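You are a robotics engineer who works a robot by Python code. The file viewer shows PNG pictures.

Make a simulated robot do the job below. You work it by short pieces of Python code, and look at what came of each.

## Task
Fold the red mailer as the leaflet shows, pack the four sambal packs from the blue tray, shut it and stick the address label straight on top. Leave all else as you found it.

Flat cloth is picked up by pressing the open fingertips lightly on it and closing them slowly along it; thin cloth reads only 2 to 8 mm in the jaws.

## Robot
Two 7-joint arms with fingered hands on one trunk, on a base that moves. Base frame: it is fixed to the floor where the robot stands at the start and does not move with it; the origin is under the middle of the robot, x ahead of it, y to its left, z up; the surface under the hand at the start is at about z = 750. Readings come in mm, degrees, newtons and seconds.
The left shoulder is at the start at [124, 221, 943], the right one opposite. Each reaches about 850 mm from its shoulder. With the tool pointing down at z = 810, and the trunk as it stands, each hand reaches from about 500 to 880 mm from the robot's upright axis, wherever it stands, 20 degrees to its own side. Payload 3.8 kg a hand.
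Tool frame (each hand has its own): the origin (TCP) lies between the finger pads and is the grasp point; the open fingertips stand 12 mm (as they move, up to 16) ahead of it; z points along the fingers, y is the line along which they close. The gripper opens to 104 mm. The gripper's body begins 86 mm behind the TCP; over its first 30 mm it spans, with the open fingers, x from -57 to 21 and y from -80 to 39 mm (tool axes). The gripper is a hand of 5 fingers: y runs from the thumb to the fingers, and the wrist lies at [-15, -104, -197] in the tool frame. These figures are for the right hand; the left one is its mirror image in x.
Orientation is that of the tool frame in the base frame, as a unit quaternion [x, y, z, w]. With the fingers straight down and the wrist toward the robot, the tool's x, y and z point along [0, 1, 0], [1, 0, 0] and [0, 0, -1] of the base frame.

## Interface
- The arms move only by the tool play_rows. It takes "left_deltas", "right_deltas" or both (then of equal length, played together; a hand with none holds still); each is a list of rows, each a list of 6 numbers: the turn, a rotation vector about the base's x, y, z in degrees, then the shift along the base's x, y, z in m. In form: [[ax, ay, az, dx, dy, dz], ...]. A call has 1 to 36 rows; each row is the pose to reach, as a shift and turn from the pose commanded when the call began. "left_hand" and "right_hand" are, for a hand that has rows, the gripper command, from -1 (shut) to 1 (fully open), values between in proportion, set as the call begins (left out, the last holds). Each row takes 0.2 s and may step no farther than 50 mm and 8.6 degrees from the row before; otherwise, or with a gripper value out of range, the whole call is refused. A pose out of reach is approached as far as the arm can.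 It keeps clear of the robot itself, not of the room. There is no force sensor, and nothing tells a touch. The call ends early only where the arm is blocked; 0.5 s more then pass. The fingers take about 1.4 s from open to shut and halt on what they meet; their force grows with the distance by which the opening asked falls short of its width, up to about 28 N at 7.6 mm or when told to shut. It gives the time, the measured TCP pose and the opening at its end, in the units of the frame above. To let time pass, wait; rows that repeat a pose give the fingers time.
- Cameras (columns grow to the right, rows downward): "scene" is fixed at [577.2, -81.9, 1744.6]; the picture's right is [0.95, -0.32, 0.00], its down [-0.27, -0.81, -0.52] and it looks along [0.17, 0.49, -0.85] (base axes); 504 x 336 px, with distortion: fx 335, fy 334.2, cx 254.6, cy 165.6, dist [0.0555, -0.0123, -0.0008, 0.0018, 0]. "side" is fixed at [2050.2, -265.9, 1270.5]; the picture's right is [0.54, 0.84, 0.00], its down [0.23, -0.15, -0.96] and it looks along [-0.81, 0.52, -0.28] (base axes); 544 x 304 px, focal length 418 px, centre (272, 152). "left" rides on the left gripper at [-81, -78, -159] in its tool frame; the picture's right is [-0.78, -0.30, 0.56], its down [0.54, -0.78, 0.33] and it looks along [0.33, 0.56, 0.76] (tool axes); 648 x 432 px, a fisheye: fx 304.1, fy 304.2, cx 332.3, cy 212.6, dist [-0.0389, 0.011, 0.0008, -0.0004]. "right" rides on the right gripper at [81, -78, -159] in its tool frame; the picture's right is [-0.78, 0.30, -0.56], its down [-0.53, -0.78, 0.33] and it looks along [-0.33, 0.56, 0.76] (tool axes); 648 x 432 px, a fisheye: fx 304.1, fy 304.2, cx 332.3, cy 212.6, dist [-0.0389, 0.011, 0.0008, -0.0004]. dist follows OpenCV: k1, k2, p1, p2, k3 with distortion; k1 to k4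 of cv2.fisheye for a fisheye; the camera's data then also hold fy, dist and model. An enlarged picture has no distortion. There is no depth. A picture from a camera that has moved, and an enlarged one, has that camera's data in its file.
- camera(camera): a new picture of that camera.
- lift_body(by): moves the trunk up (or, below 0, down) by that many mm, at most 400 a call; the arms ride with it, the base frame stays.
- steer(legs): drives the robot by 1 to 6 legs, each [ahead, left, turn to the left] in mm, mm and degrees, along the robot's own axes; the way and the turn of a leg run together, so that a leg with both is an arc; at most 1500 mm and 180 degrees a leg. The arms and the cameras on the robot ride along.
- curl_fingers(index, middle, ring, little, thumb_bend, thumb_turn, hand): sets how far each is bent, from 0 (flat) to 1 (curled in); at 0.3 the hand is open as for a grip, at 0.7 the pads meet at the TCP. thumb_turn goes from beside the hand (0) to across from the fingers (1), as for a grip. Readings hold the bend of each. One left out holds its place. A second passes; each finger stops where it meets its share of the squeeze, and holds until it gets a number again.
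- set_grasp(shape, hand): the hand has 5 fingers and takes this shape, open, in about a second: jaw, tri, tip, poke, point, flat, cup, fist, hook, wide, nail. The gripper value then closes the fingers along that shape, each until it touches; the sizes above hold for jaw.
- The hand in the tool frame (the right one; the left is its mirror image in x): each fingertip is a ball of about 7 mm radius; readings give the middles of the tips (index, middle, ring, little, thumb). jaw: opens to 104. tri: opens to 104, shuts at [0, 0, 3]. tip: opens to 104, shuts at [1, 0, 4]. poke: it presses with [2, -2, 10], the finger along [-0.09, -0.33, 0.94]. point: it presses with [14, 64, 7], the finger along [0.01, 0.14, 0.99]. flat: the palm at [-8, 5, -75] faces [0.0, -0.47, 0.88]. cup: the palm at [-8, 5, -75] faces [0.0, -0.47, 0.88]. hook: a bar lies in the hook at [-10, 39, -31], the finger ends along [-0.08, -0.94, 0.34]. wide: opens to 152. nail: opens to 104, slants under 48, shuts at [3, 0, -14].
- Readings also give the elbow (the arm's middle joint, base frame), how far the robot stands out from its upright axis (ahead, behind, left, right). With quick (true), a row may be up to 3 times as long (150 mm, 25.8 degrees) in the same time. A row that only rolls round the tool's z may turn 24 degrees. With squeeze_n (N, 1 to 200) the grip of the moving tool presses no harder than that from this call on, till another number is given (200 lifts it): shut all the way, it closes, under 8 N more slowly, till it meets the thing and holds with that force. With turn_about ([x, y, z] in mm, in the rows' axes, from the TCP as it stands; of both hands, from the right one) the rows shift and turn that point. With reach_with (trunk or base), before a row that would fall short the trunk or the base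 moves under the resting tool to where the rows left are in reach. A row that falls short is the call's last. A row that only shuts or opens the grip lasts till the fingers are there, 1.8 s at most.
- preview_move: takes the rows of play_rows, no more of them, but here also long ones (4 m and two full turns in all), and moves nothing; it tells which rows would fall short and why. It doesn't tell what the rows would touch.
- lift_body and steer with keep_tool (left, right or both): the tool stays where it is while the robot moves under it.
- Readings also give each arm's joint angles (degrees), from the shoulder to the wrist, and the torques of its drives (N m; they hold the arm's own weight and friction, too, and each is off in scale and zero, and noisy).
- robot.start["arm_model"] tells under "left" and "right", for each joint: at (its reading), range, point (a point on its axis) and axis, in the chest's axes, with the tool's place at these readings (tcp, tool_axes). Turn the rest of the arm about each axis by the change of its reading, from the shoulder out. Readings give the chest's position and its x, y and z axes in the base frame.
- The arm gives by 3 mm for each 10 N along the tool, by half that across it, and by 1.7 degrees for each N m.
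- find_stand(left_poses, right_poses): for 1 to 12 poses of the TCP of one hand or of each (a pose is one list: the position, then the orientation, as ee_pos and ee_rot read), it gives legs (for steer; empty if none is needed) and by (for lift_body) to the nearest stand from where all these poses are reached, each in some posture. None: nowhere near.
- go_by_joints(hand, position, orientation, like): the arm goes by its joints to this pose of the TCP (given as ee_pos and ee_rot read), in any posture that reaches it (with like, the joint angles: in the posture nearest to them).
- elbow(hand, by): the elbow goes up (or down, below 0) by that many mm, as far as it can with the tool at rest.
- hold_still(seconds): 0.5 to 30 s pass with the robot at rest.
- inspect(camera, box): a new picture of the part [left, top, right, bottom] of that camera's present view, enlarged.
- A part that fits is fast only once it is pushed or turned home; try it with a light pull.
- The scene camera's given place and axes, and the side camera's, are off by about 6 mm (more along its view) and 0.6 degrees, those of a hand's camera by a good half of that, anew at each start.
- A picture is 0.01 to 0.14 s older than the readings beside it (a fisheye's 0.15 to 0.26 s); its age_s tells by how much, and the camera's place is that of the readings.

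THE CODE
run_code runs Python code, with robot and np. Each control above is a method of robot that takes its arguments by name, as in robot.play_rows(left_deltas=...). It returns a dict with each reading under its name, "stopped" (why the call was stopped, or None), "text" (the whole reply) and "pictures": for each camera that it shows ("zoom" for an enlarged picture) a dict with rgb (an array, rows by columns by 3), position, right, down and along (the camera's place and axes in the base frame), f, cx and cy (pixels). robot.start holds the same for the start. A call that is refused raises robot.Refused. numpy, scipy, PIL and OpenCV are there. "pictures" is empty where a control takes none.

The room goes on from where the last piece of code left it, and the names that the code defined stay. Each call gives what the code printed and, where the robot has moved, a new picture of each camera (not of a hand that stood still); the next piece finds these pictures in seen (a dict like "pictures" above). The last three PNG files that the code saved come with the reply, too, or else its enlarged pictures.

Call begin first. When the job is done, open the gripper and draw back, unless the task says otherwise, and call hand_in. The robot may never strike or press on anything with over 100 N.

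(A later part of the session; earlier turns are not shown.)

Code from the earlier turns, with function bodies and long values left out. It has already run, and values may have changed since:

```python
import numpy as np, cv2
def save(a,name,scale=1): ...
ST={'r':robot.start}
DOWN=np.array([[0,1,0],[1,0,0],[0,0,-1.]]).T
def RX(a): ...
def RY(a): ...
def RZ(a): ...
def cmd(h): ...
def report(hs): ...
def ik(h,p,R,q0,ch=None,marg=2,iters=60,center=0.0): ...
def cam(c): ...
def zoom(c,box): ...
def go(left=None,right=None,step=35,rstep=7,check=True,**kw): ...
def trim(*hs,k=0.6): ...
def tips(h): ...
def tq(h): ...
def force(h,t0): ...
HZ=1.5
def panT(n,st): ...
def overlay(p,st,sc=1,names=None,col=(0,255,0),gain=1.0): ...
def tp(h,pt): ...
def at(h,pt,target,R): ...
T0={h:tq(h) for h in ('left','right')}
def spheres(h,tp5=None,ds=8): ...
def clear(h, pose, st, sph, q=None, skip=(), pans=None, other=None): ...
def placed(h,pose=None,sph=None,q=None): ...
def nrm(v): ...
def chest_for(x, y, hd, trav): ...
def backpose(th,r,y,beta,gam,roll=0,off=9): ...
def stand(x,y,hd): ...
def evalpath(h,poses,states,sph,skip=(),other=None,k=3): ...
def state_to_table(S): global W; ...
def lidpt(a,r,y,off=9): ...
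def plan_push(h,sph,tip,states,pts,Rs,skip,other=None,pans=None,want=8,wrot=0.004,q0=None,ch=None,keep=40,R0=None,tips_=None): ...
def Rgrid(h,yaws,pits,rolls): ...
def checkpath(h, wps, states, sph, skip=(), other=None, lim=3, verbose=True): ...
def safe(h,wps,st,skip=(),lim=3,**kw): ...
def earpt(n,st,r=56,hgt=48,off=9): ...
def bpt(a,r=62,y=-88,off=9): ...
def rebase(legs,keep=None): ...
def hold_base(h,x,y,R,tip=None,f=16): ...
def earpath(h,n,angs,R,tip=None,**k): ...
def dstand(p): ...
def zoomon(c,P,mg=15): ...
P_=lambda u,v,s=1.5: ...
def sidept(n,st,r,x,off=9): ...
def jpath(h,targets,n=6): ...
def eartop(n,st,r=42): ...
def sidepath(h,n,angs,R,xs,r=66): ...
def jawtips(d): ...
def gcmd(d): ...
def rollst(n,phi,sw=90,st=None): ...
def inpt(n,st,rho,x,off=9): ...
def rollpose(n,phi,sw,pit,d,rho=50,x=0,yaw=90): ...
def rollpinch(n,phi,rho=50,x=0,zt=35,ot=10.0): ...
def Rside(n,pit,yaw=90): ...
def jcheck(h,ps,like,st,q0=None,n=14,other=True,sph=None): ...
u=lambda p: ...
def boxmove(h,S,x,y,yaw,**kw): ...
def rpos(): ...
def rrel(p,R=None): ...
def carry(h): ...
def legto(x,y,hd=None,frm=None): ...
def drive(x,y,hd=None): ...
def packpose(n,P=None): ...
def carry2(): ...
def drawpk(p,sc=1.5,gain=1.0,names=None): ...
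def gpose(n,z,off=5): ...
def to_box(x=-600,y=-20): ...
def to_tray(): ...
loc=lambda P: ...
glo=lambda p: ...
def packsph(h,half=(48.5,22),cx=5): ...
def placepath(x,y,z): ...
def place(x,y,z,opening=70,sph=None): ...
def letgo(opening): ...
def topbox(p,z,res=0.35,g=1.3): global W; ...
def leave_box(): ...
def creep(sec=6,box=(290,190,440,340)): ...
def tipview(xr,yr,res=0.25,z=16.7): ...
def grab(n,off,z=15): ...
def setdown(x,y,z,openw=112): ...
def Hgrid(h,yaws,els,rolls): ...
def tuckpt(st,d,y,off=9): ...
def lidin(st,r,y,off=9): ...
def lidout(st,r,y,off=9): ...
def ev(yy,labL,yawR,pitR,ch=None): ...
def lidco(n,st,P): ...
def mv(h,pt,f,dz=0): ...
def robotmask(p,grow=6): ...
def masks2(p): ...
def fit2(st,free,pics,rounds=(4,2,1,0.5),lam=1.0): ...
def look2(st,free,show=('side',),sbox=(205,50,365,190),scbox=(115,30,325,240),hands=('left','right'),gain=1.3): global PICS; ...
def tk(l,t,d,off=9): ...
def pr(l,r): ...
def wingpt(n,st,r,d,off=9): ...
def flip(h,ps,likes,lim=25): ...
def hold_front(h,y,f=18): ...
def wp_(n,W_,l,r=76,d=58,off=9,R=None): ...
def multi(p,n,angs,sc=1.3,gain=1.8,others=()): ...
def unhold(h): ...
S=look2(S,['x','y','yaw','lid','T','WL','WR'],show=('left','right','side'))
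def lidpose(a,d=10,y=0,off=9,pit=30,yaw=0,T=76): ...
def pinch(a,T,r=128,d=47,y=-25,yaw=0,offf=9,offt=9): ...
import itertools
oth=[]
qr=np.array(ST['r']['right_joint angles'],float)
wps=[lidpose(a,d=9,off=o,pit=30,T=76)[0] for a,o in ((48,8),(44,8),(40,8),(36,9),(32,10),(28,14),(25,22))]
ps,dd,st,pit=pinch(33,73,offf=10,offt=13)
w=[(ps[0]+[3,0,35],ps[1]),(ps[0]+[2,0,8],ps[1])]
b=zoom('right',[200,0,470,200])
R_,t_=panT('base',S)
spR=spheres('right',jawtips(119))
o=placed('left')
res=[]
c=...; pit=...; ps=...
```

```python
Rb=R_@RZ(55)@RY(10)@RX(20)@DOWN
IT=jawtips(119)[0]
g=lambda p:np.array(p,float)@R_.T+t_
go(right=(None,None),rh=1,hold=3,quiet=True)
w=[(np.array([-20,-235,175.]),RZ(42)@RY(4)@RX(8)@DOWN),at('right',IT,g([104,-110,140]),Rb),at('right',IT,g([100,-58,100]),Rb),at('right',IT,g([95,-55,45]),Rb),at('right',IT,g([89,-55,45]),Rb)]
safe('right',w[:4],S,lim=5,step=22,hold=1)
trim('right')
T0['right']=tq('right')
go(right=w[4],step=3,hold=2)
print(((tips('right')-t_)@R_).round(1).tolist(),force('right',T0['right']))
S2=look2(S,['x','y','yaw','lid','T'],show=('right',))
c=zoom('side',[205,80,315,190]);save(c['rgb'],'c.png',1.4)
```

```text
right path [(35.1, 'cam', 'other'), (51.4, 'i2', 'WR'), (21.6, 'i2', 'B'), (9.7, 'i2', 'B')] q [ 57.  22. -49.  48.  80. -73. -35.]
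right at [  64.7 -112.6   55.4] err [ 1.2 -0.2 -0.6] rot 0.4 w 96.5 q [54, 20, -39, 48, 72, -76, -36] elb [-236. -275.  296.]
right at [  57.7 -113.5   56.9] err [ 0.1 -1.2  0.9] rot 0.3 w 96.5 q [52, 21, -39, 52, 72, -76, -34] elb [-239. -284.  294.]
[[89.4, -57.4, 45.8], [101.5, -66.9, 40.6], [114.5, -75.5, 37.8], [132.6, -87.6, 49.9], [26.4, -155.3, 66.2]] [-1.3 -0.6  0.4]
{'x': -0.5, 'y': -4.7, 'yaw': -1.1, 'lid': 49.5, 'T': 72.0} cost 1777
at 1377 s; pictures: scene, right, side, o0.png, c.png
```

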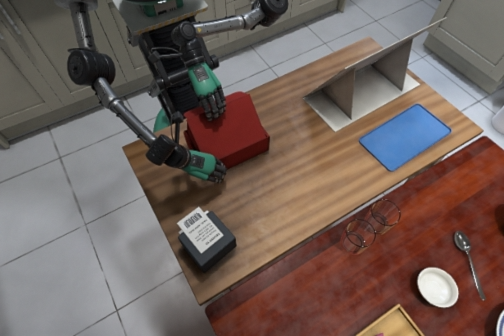

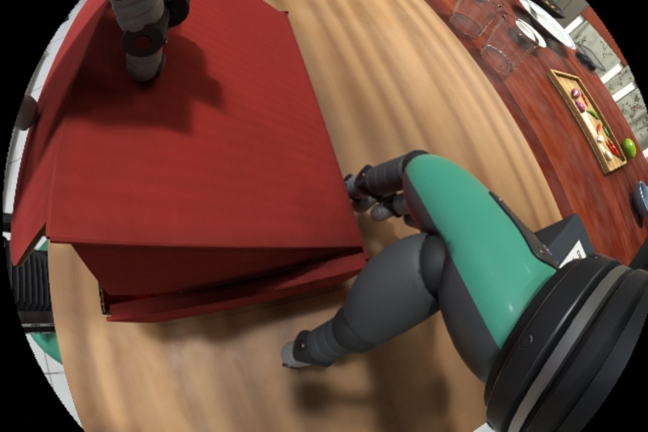

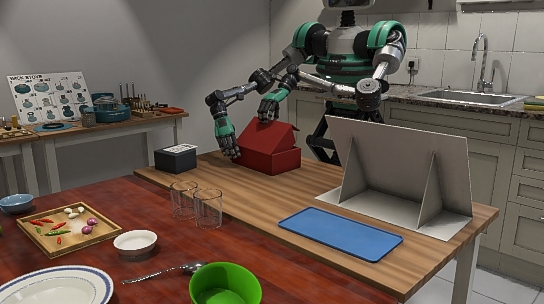

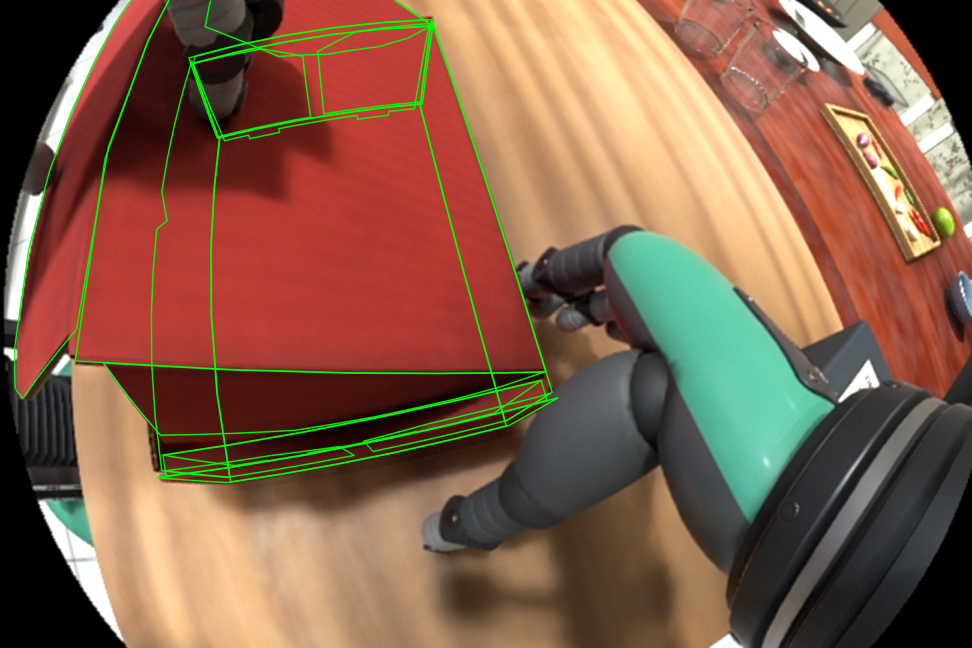

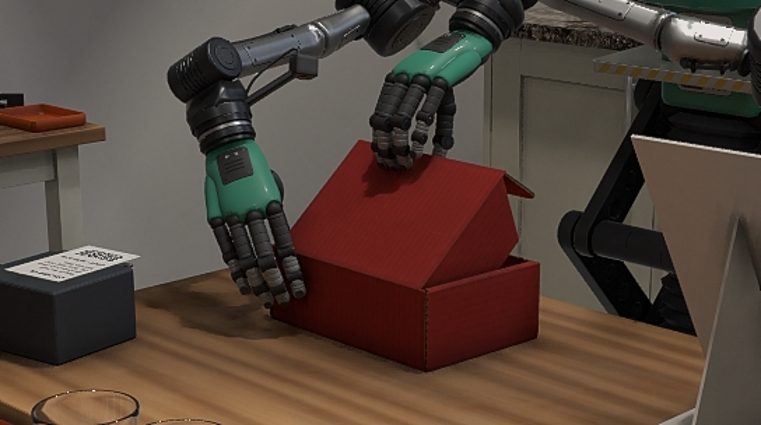

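```python
go(right=(cmd('right')[0]+R_@[-2.5,0,0],None),step=3,quiet=True)
def pinch_d(a,T,dd,r=128,y=-25,offf=8.5,offt=8.5):
    # fixed opening dd: fingers at r on lid; rotate until the thumb is offt from the tuck plane
    st=dict(S,lid=a,T=T); Fp=lidout(st,r,y,offf); J=jawtips(dd); best=None
    for pit in np.arange(-20,75,0.25):
        R=R_@RY(-pit)@DOWN; ps=at('left',J[1],Fp,R); th=ps[0]+R@tp('left',J[4]); c=lidco('T',st,th)
        e=abs(HZ-c[2]-offt)
        if c[0]>304.5+10 and (best is None or e<best[0]): best=(e,ps,pit,c[0]-304.5)
    return best[1],best[2],best[3]
for dd,lst in ((65,[(50,76),(51,80),(52,85)]),(61,[(53,90),(54,96)])):
    P=[pinch_d(a,T,dd) for a,T in lst]; print([(round(p[1]),round(p[2])) for p in P])
    go(left=[p[0] for p in P],lh=gcmd(dd),step=4,rstep=2.5,hold=2)
    print(((tips('left')-t_)@R_).round(1)[[0,1,4]].tolist(),force('left',T0['left']),force('right',T0['right']))
S2=look2(dict(S,lid=54,T=95),['x','y','yaw','lid','T'],show=('right','left'))
c=zoom('side',[205,80,315,190]);save(c['rgb'],'c.png',1.4)
```

```text
[(13, 46), (17, 47), (22, 48)]
left at [-50.4 -38.7 157.8] err [ 1.4 -0.1  0.2] rot 0.1 w 49.7 q [55, 18, -84, 112, -7, -92, 83] elb [-252.  310.  279.]
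[[-17.7, -42.4, 166.5], [-18.8, -24.7, 166.4], [-78.3, -36.2, 142.5]] [ 3.  -1.2  2.2] [ 1.6 -0.4  0.1]
[(26, 45), (32, 47)]
left at [-51.9 -39.  151.5] err [-0.6 -0.2  1.2] rot 0.2 w 48.4 q [54, 19, -91, 112, -19, -91, 89] elb [-257.  311.  275.]
[[-22.4, -42.2, 163.7], [-23.0, -25.4, 164.0], [-78.3, -36.2, 130.8]] [ 3.  -2.   1.7] [ 1.2 -0.7 -0.5]
{'x': -0.5, 'y': -5.2, 'yaw': -1.0, 'lid': 61.0, 'T': 80.0} cost 1929
at 1386 s; pictures: scene, left, side, o0.png, o1.png, c.png
```

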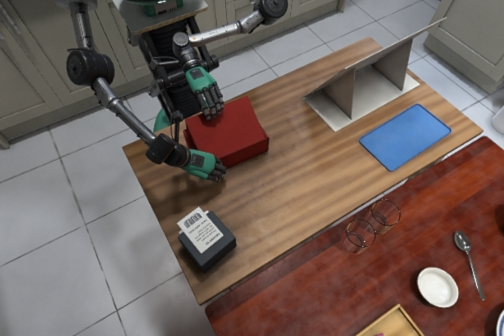

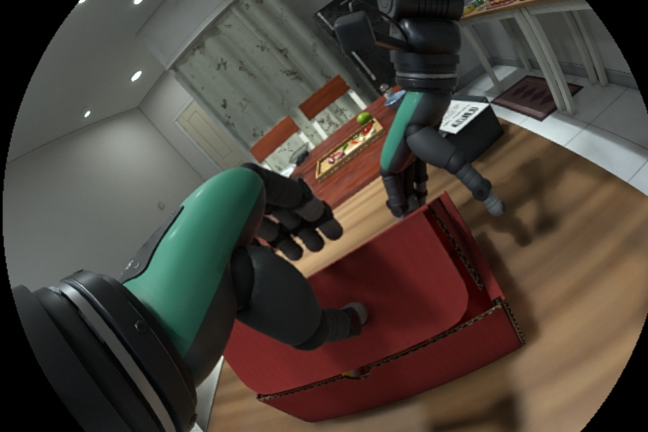

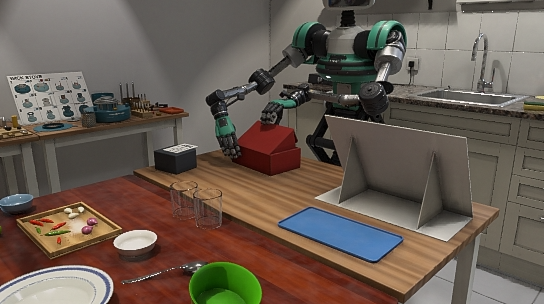

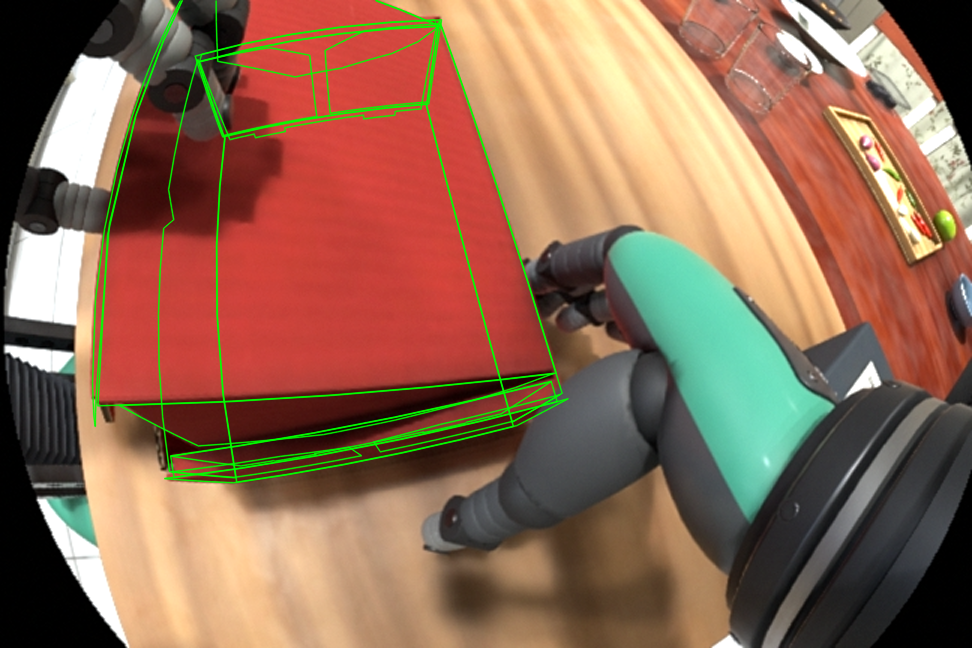

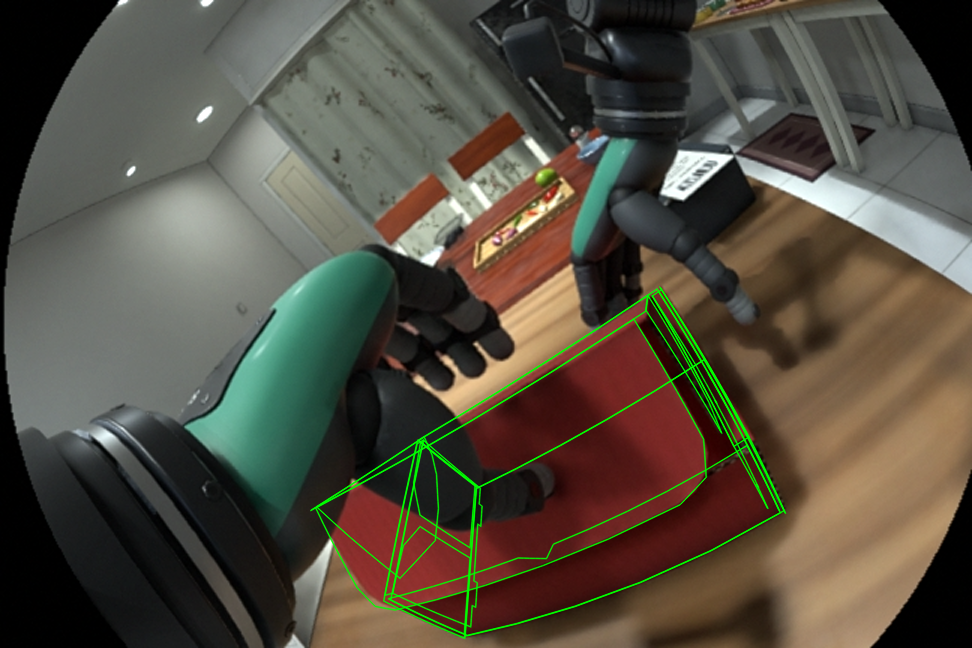

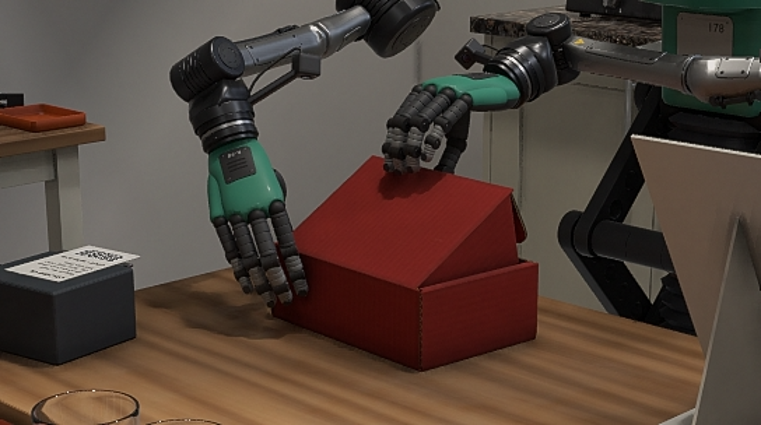

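```python
zl=zoom('left',[200,170,540,430]); zs=zoom('side',[225,100,315,180]); zr=zoom('right',[0,150,200,340])
sA=dict(S2,lid=59,T=87)
save(np.hstack([overlay(zs,S2,1.3,names=['lid','T','F'],gain=1.6),overlay(zs,sA,1.3,names=['lid','T','F'],gain=1.6)]),'a.png')
save(np.hstack([overlay(zr,S2,1.1,names=['lid','T','F'],gain=1.3),overlay(zr,sA,1.1,names=['lid','T','F'],gain=1.3)]),'b.png')
pl=cam('left')
save(np.hstack([overlay(pl,S2,2,names=['lid','T','F'],gain=1.8)[340:864,400:1100],overlay(pl,sA,2,names=['lid','T','F'],gain=1.8)[340:864,400:1100]]),'c.png')
for s in (S2,sA): print(lidco('T',s,tips('left')[4])-[304.5,0,HZ], lidco('lid',s,tips('left')[0])-[155.5,0,HZ], tuckpt(s,72.5,0,0))
```

```text
[ 32.7 -34.2  -5.7] [127.4 -40.9 -24.5] [-99.9  -3.6  96.4]
[ 37.3 -34.2  -8.1] [128.1 -40.9 -20. ] [-92.2  -3.7  97.1]
at 1389 s; pictures: a.png, b.png, c.png
```

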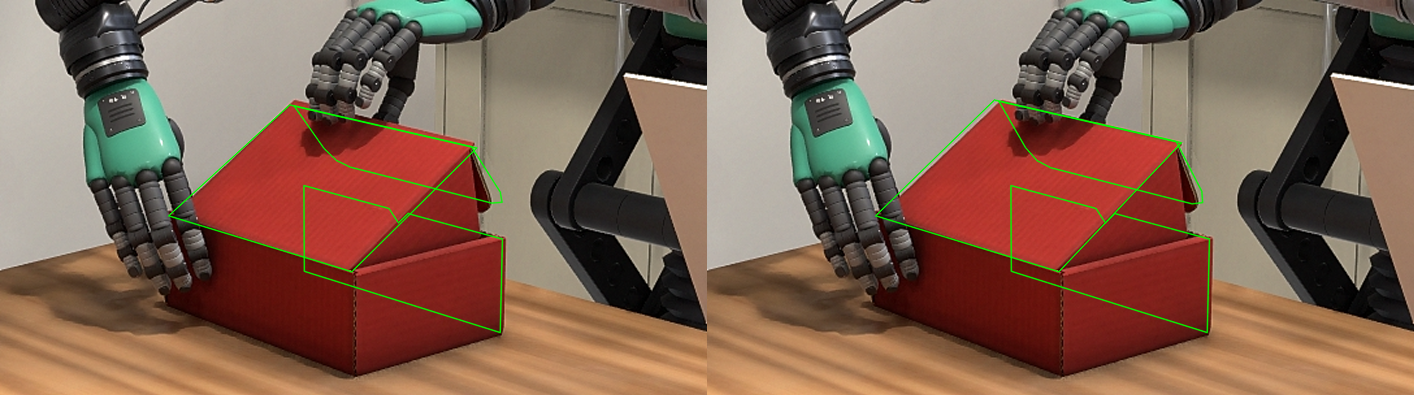

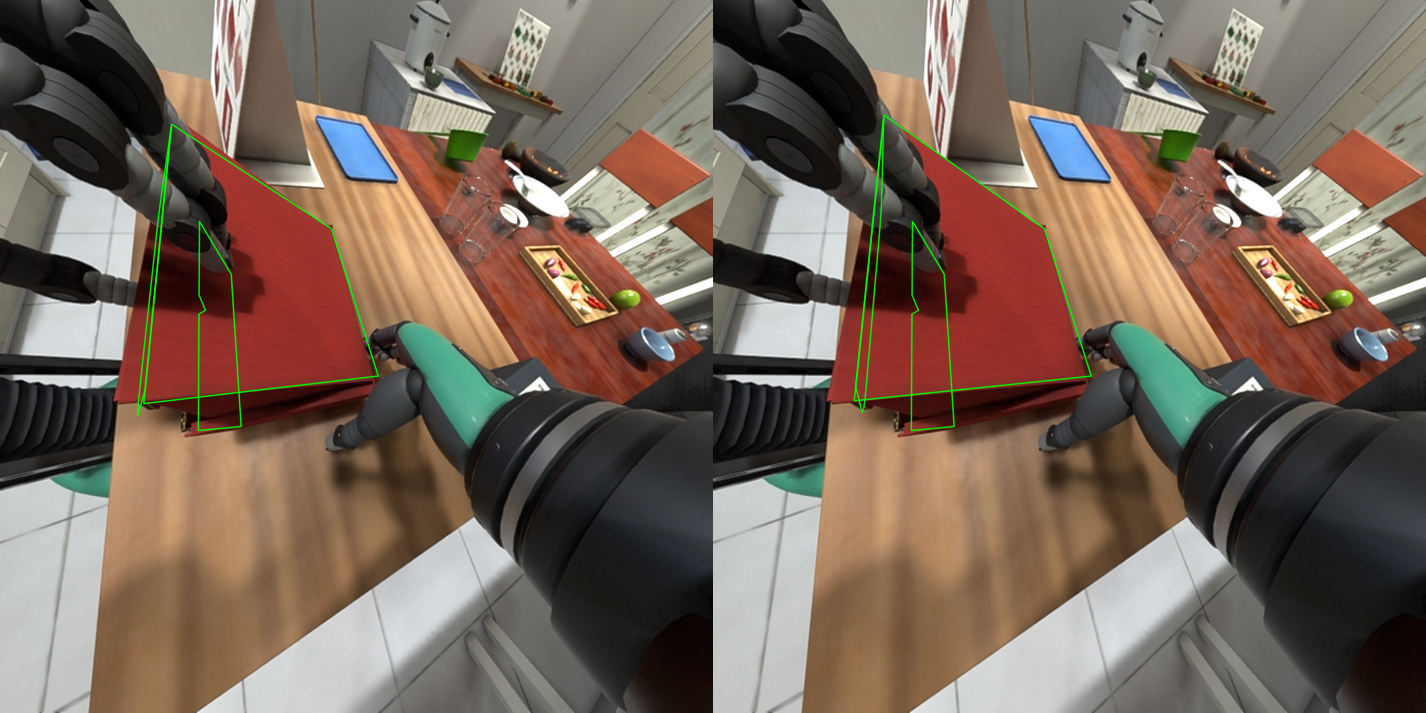

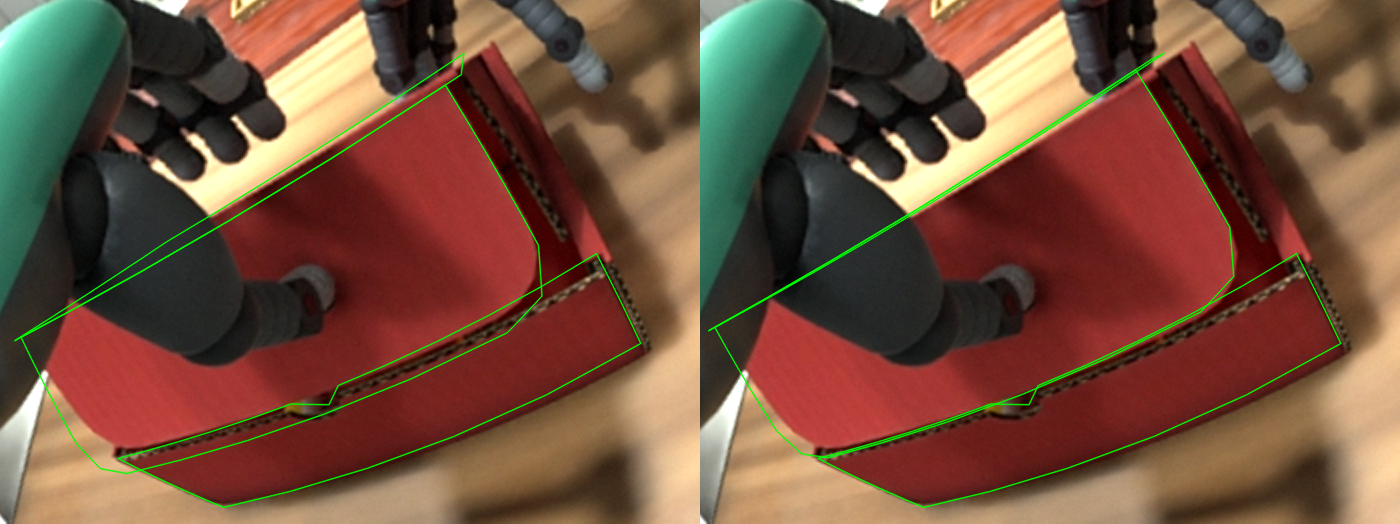

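```python
p,R=cmd('right')
go(right=[(p+R_@[1,0,6],None),(p+R_@[0.5,0,21],None),(p+R_@[-0.5,0,21],None)],step=4,hold=1,quiet=True)
print(((tips('right')-t_)@R_).round(1)[0],force('right',T0['right']))
def thumbto(x,z,pit,dd,y=-36):
    return at('left',jawtips(dd)[4],g([x,y,z]),R_@RY(-pit)@DOWN)
def chk():
    print('L',((tips('left')-t_)@R_).round(1)[[0,1,4]].tolist(),force('left',T0['left']),'R',((tips('right')-t_)@R_).round(1)[0],force('right',T0['right']))
print('cmd thumb',((cmd('left')[0]+cmd('left')[1]@tp('left',jawtips(61)[4]))-t_)@R_)
go(left=thumbto(-69,129.5,29,61),step=2,rstep=1,hold=3)
chk()
def views(st):
    zs=zoom('side',[225,100,315,180]); pl=cam('left'); pr=cam('right')
    save(np.hstack([np.clip(zs['rgb']*1.7,0,255).astype('uint8'),overlay(zs,st,1,names=['lid','T','F','SL'],gain=1.6)]),'a.png',1.3)
    save(overlay(pr,st,2,names=['lid','T','F','SR'],gain=1.3)[200:750,:800],'b.png')
    save(overlay(pl,st,2,names=['lid','T','F'],gain=1.8)[300:864,300:1150],'c.png')
    print(lidco('T',st,tips('left')[4])-[304.5,0,HZ], lidco('lid',st,tips('left')[0])-[155.5,0,HZ], 'tip',tuckpt(st,72.5,0,0))
views(dict(S,x=1,lid=59,T=99))
```

```text
[ 81.  -65.8  68.1] [ 2.4 -0.3 -1.3]
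cmd thumb [-74.8 -36.  132. ]
left at [-46.4 -38.3 147.3] err [-1.7  0.6  0.5] rot 0.1 w 45.6 q [54, 18, -89, 111, -16, -89, 87] elb [-255.  310.  277.]
L [[-16.5, -41.5, 158.2], [-17.0, -24.7, 158.5], [-71.3, -35.3, 129.6]] [-0.4 -0.4  3.1] R [ 81.8 -65.4  68.2] [ 2.7 -1.2 -0.8]
[ 33.7 -35.3  -9.7] [121.  -41.5 -17.9] tip [-77.3  -1.9  90. ]
at 1395 s; pictures: scene, right, left, side, a.png, b.png, c.png
```

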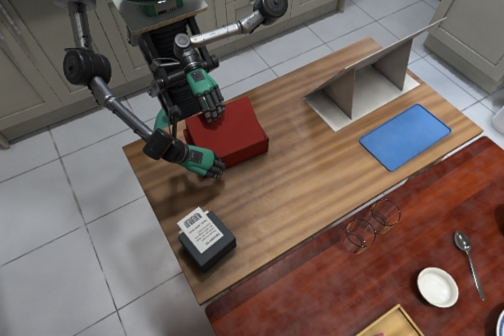

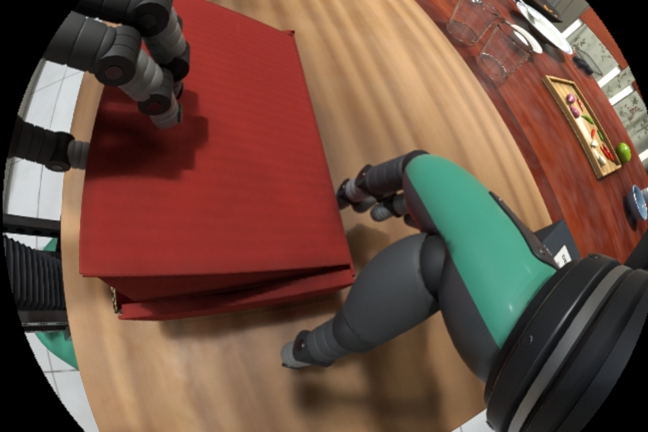

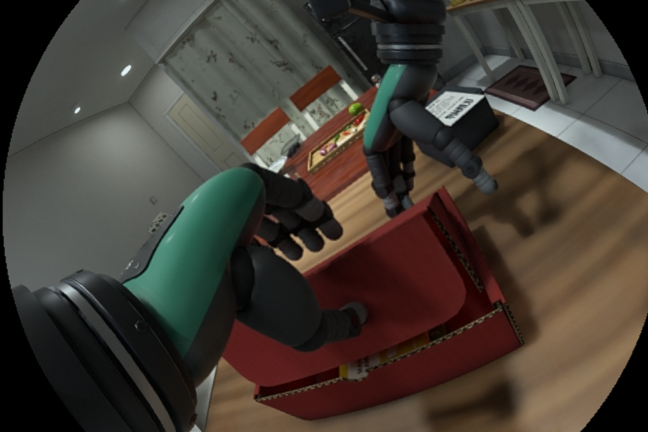

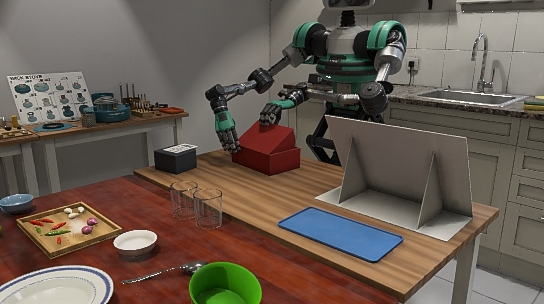

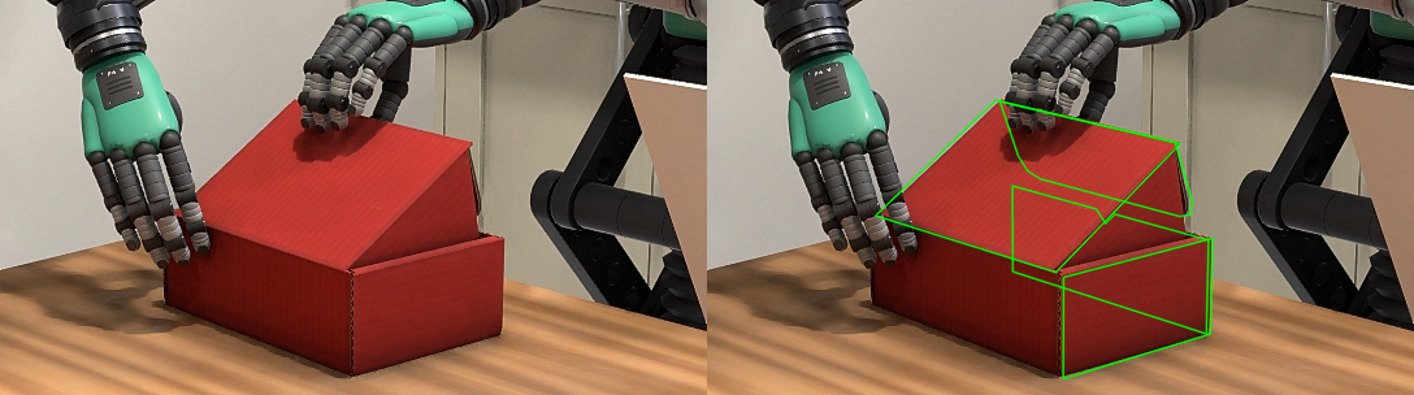

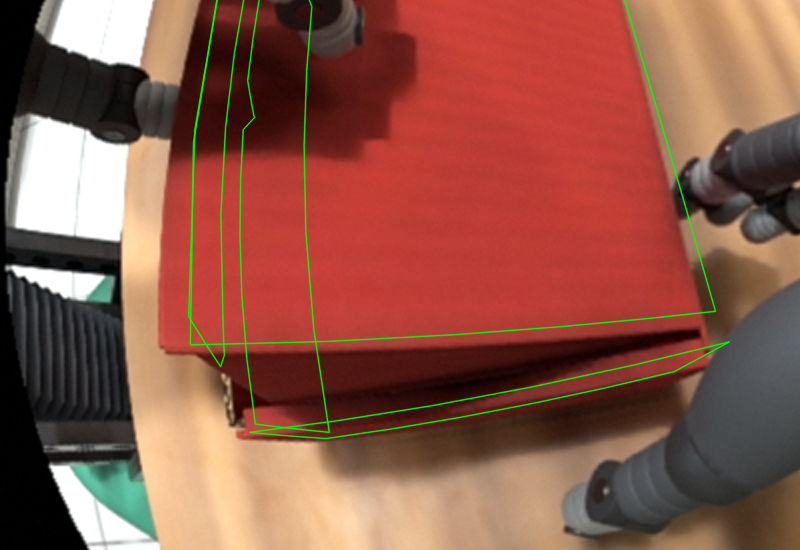

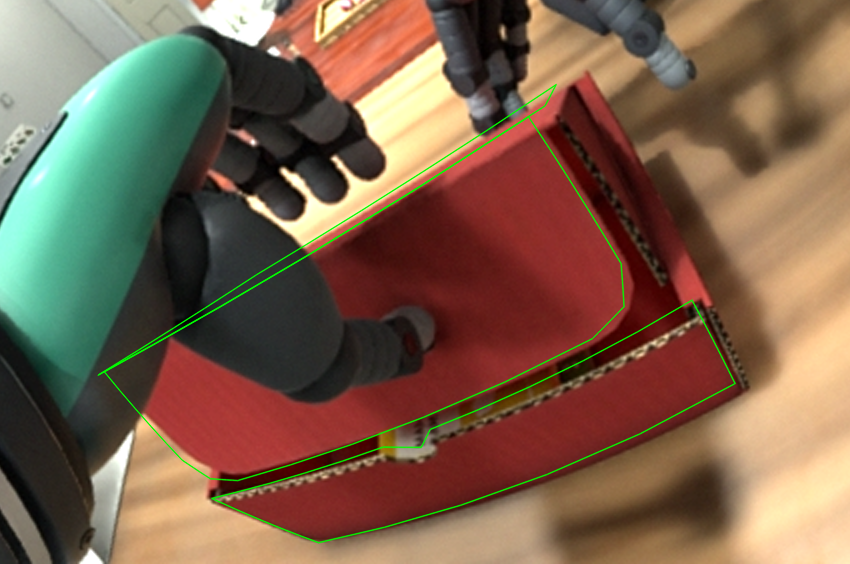

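```python
report(['left','right']); print(ST['r']['right_fingertips'],ST['r']['right_bend'])
S3=look2(dict(S,x=0,yaw=-3.5,lid=60,T=99),['x','y','yaw','lid'],show=())
views(S3)
for T in (95,100,105): print(T,lidco('T',dict(S3,T=T),tips('left')[4])-[304.5,0,HZ])
```

```text
left at [-46.4 -38.3 147.3] err [-1.7  0.6  0.5] rot 0.1 w 45.6 q [54, 18, -89, 111, -16, -89, 87] elb [-255.  310.  277.]
right at [  56.  -114.9   79.1] err [ 1.5 -2.7  2.1] rot 0.2 w 94.1 q [52, 23, -39, 57, 72, -79, -32] elb [-243. -297.  294.]
[[5.9, 49.5, 4.5], [-10.9, 58.3, 2.8], [-26.4, 59.3, 0.1], [-42.8, 57.8, -18.7], [0.5, -59.9, 1.3]] [0.36, 0.3, 0.3, 0.3, 0.35, 0.97]
{'x': -2, 'y': -6.7, 'yaw': -4.0, 'lid': 59.0} cost 3848
[ 32.1 -35.5  -5.7] [117.2 -39.5 -20.2] tip [-80.2  -1.3  90. ]
95 [ 32.4 -35.5  -3.5]
100 [ 32.  -35.5  -6.3]
105 [ 31.3 -35.5  -9. ]
at 1400 s; pictures: a.png, b.png, c.png
```

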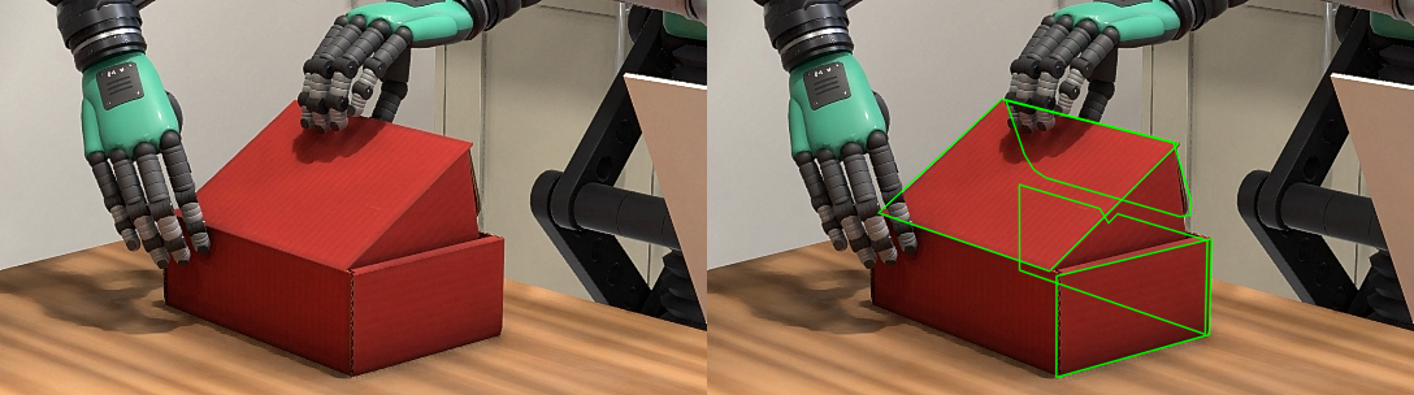

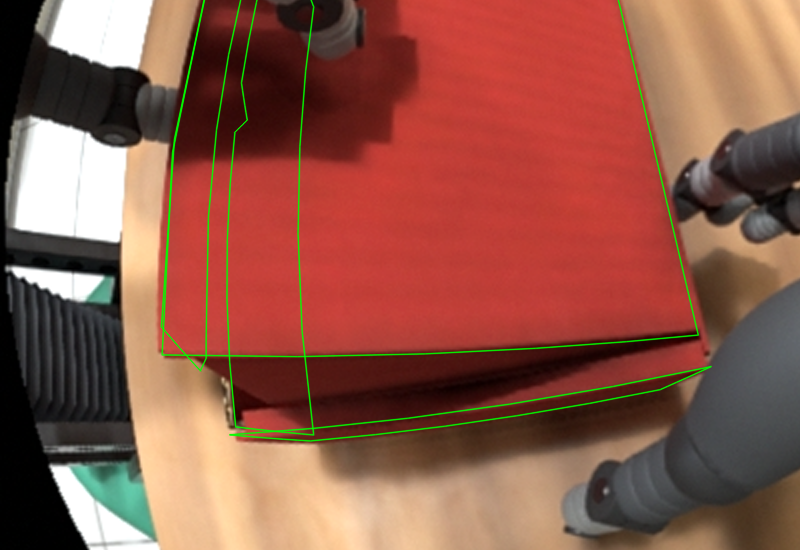

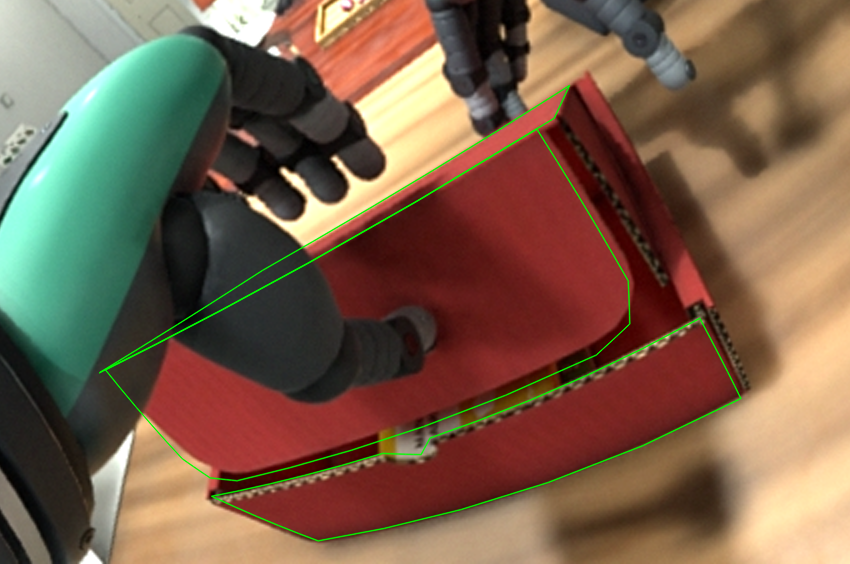

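```python
S.update(x=-2,y=-6.5,yaw=-4.0,lid=59,T=105)
R_,t_=panT('base',S)
p,R=cmd('left'); th=p+R@tp('left',jawtips(61)[4]); ay=R_[:,1]
from scipy.spatial.transform import Rotation as Rot
def rot_about(ps,c,axis,deg):
    Q=Rot.from_rotvec(np.radians(deg)*np.array(axis)).as_matrix(); return (c+Q@(ps[0]-c),Q@ps[1])
for dg in (8,10,12):
    ps=rot_about((p,R),th,ay,dg); f=ps[0]+ps[1]@tp('left',jawtips(61)[1]); print(dg,lidco('lid',S,f)-[155.5,0,HZ])
ps0=rot_about((p,R),th,ay,10); ps0=(ps0[0]+R_@[1,0,0],ps0[1])
go(left=ps0,step=2,rstep=2,hold=2); chk()
HG=g([76.5,0,80.5])
go(left=[rot_about(ps0,HG,ay,-d) for d in (1.5,3,4.5)],step=2,rstep=1,hold=3); chk()
views(dict(S,lid=63.5,T=106))
```

```text
8 [109.3 -23.2 -15.5]
10 [107.7 -23.2 -14.2]
12 [106.1 -23.2 -12.7]
left at [-41.9 -39.4 142.5] err [-0.9 -0.2  0.5] rot 0.2 w 46.0 q [54, 18, -83, 109, -4, -89, 82] elb [-248.  303.  282.]
L [[-7.5, -40.5, 148.3], [-8.6, -23.8, 148.9], [-66.6, -36.3, 129.6]] [-1.3  0.1  3.5] R [ 84.5 -58.6  68. ] [ 3.2 -0.5 -0.8]
left at [-45.1 -39.6 134. ] err [ 0.4 -0.8  1.1] rot 0.3 w 45.1 q [54, 18, -87, 109, -10, -88, 85] elb [-254.  309.  278.]
L [[-11.2, -41.1, 142.1], [-12.3, -24.3, 142.5], [-68.7, -36.8, 118.9]] [-0.2 -0.8  3.1] R [ 84.5 -58.4  68.1] [ 3.5  0.5 -0.4]
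[ 29.7 -36.8  -6.6] [106.  -41.1 -16. ] tip [-71.9  -1.6  75.7]
at 1406 s; pictures: scene, left, side, a.png, b.png, c.png
```

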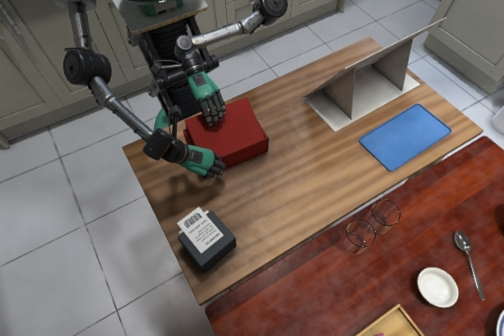

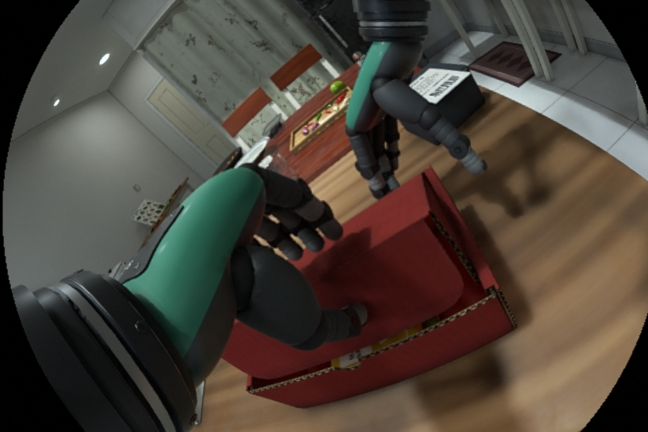

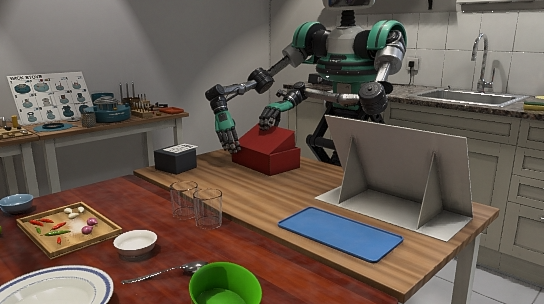

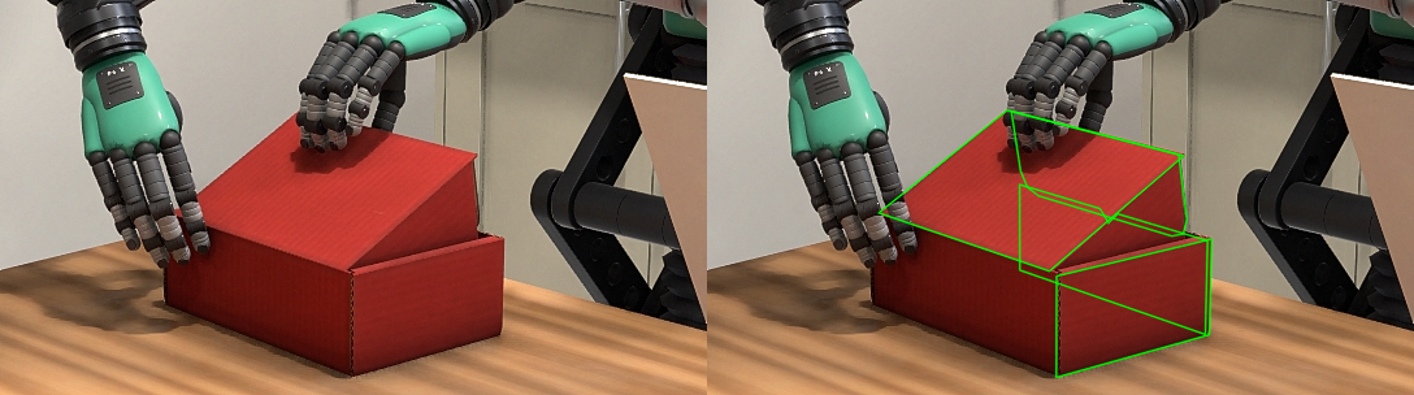

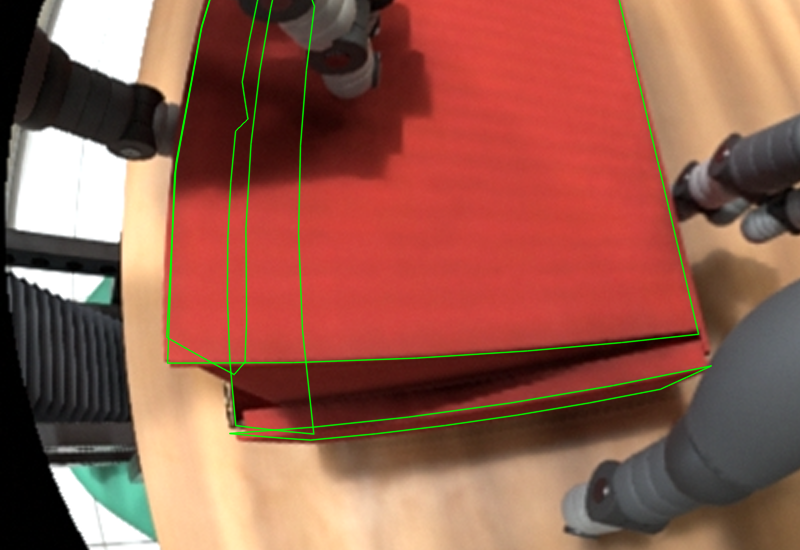

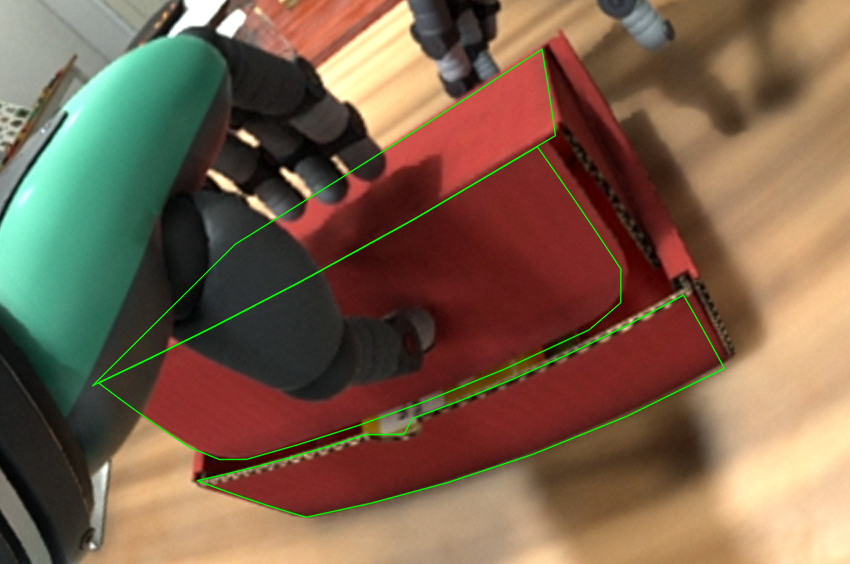

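```python
def thumb_fing(a,T,dd,d=30,offt=9,offf=8.5,y=-36):
    st=dict(S,lid=a,T=T); Tp=tuckpt(st,d,y,offt); J=jawtips(dd); best=None
    for pit in np.arange(0,60,0.25):
        R=R_@RY(-pit)@DOWN; ps=at('left',J[4],Tp,R); c=lidco('lid',st,ps[0]+R@tp('left',J[1])); e=abs(HZ-c[2]-offf)
        if best is None or e<best[0]: best=(e,ps,pit,c[0]-155.5)
    print(a,T,'pit',best[2],'r %.0f'%best[3],((Tp-t_)@R_).round(1)); return best[1]
W_=[thumb_fing(65.5,109,61,offf=12,offt=8),thumb_fing(68,106,61,offf=9,offt=8),thumb_fing(71,102,61,offt=8,offf=8)]
go(left=W_,step=2.5,rstep=1.5,hold=3); chk()
views(dict(S,lid=71,T=102))
```

```text
65.5 109 pit 21.5 r 103 [-69.9 -36.  113.2]
68 106 pit 20.25 r 102 [-72.7 -36.  107.3]
71 102 pit 22.0 r 104 [-76.  -36.  100.2]
left at [-51.8 -39.  114.7] err [0.8 0.1 0.5] rot 0.2 w 46.9 q [52, 19, -88, 109, -10, -85, 85] elb [-260.  316.  274.]
L [[-17.9, -41.9, 122.1], [-17.4, -25.5, 123.4], [-75.8, -35.6, 100.3]] [ 2.5 -1.1  1.8] R [ 84.1 -58.6  67.7] [2.  0.2 0.6]
[ 29.8 -35.6  -7.8] [102.8 -41.9  -8.6] tip [-75.   -1.4  57.1]
at 1411 s; pictures: scene, left, side, a.png, b.png, c.png
```

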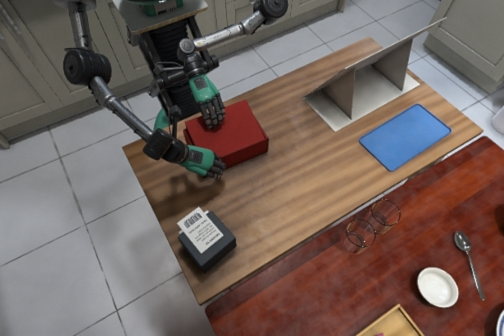

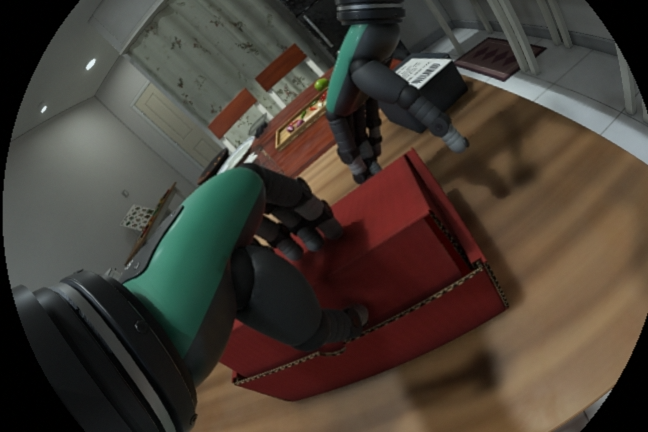

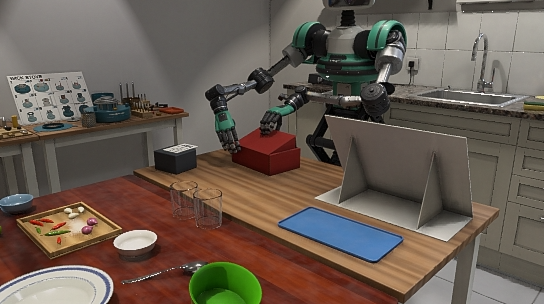

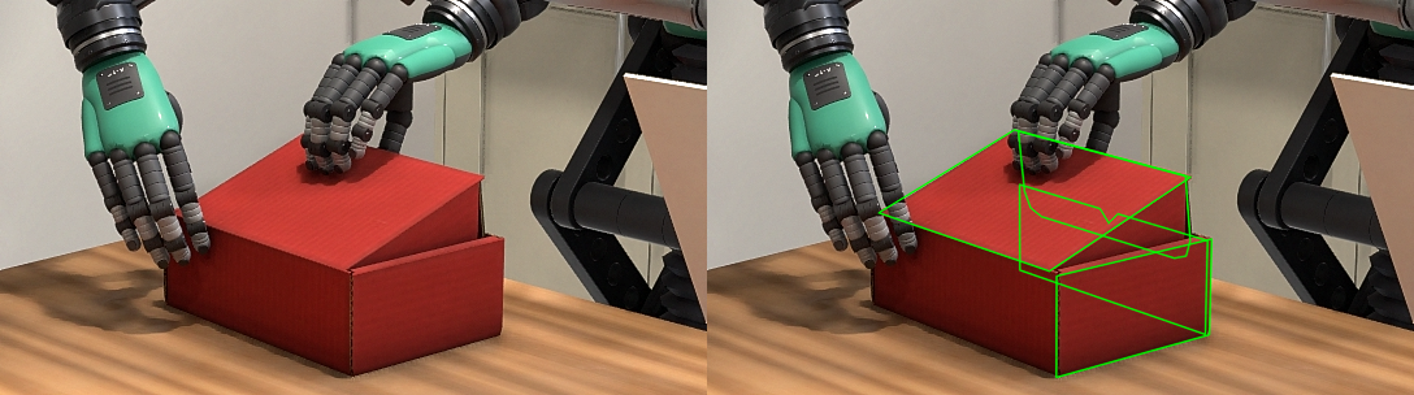

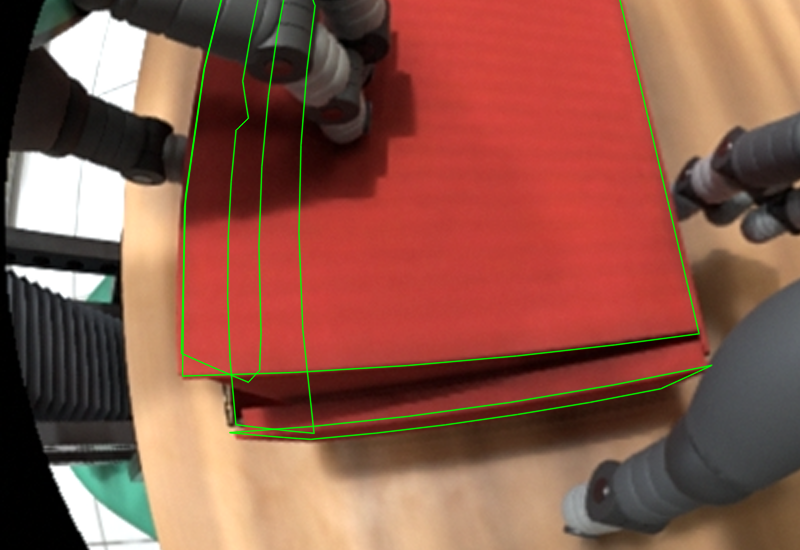

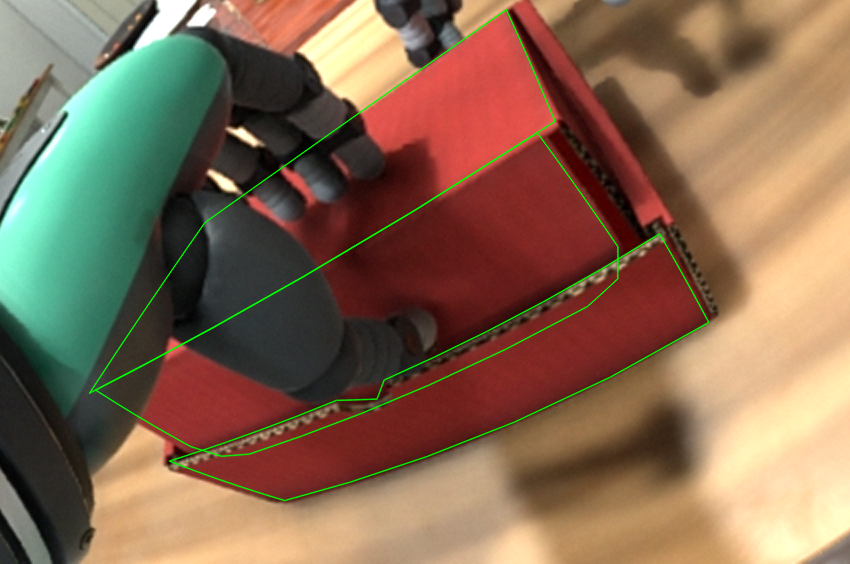

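```python
def fing(a,dd,pit,r=104,y=-25,off=8.5):
    return at('left',jawtips(dd)[1],lidout(dict(S,lid=a),r,y,off),R_@RY(-pit)@DOWN)
go(left=[fing(71.5,80,21)],lh=gcmd(80),step=4,hold=2); chk()
go(left=[fing(72,100,19,r=106)],lh=gcmd(100),step=4,hold=2); chk()
go(left=[fing(a,100,p,r=r) for a,p,r in ((75,18,108),(78,18,110),(82,18,112),(86,18,114))],step=3,hold=3); chk()
views(dict(S,lid=86,T=92))
```

```text
left at [-62.3 -38.6 111.6] err [-0.2 -0.2  0.5] rot 0.3 w 63.3 q [51, 20, -88, 110, -10, -86, 86] elb [-264.  316.  268.]
L [[-19.7, -42.8, 123.4], [-18.5, -25.3, 122.5], [-96.0, -36.5, 93.6]] [ 5.8 -2.   1.8] R [ 82.6 -59.1  66.8] [-0.7 -0.1  0.4]
left at [-73.3 -37.6 110.6] err [ 0.8 -0.1  1.6] rot 0.3 w 83.8 q [52, 20, -88, 112, -8, -87, 85] elb [-260.  316.  270.]
L [[-20.4, -42.5, 123.8], [-18.9, -25.1, 123.8], [-116.2, -35.9, 91.2]] [ 6.2 -1.4  1.3] R [ 88.4 -51.5  66.7] [-0.7 -0.2  0.6]
left at [-89.8 -36.2  84.7] err [-0.5  0.3 -0.7] rot 0.5 w 82.5 q [49, 20, -90, 111, -10, -87, 87] elb [-271.  319.  257.]
L [[-38.2, -42.5, 97.2], [-36.5, -25.0, 96.0], [-133.1, -35.5, 66.1]] [ 6.9 -2.1  1.6] R [ 88.3 -51.4  66.7] [-0.3  0.2  0.4]
[ 26.9 -35.5 -60. ] [115.5 -42.5  -8.7] tip [-76.5  -1.3  18.4]
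at 1420 s; pictures: scene, left, side, a.png, b.png, c.png
```

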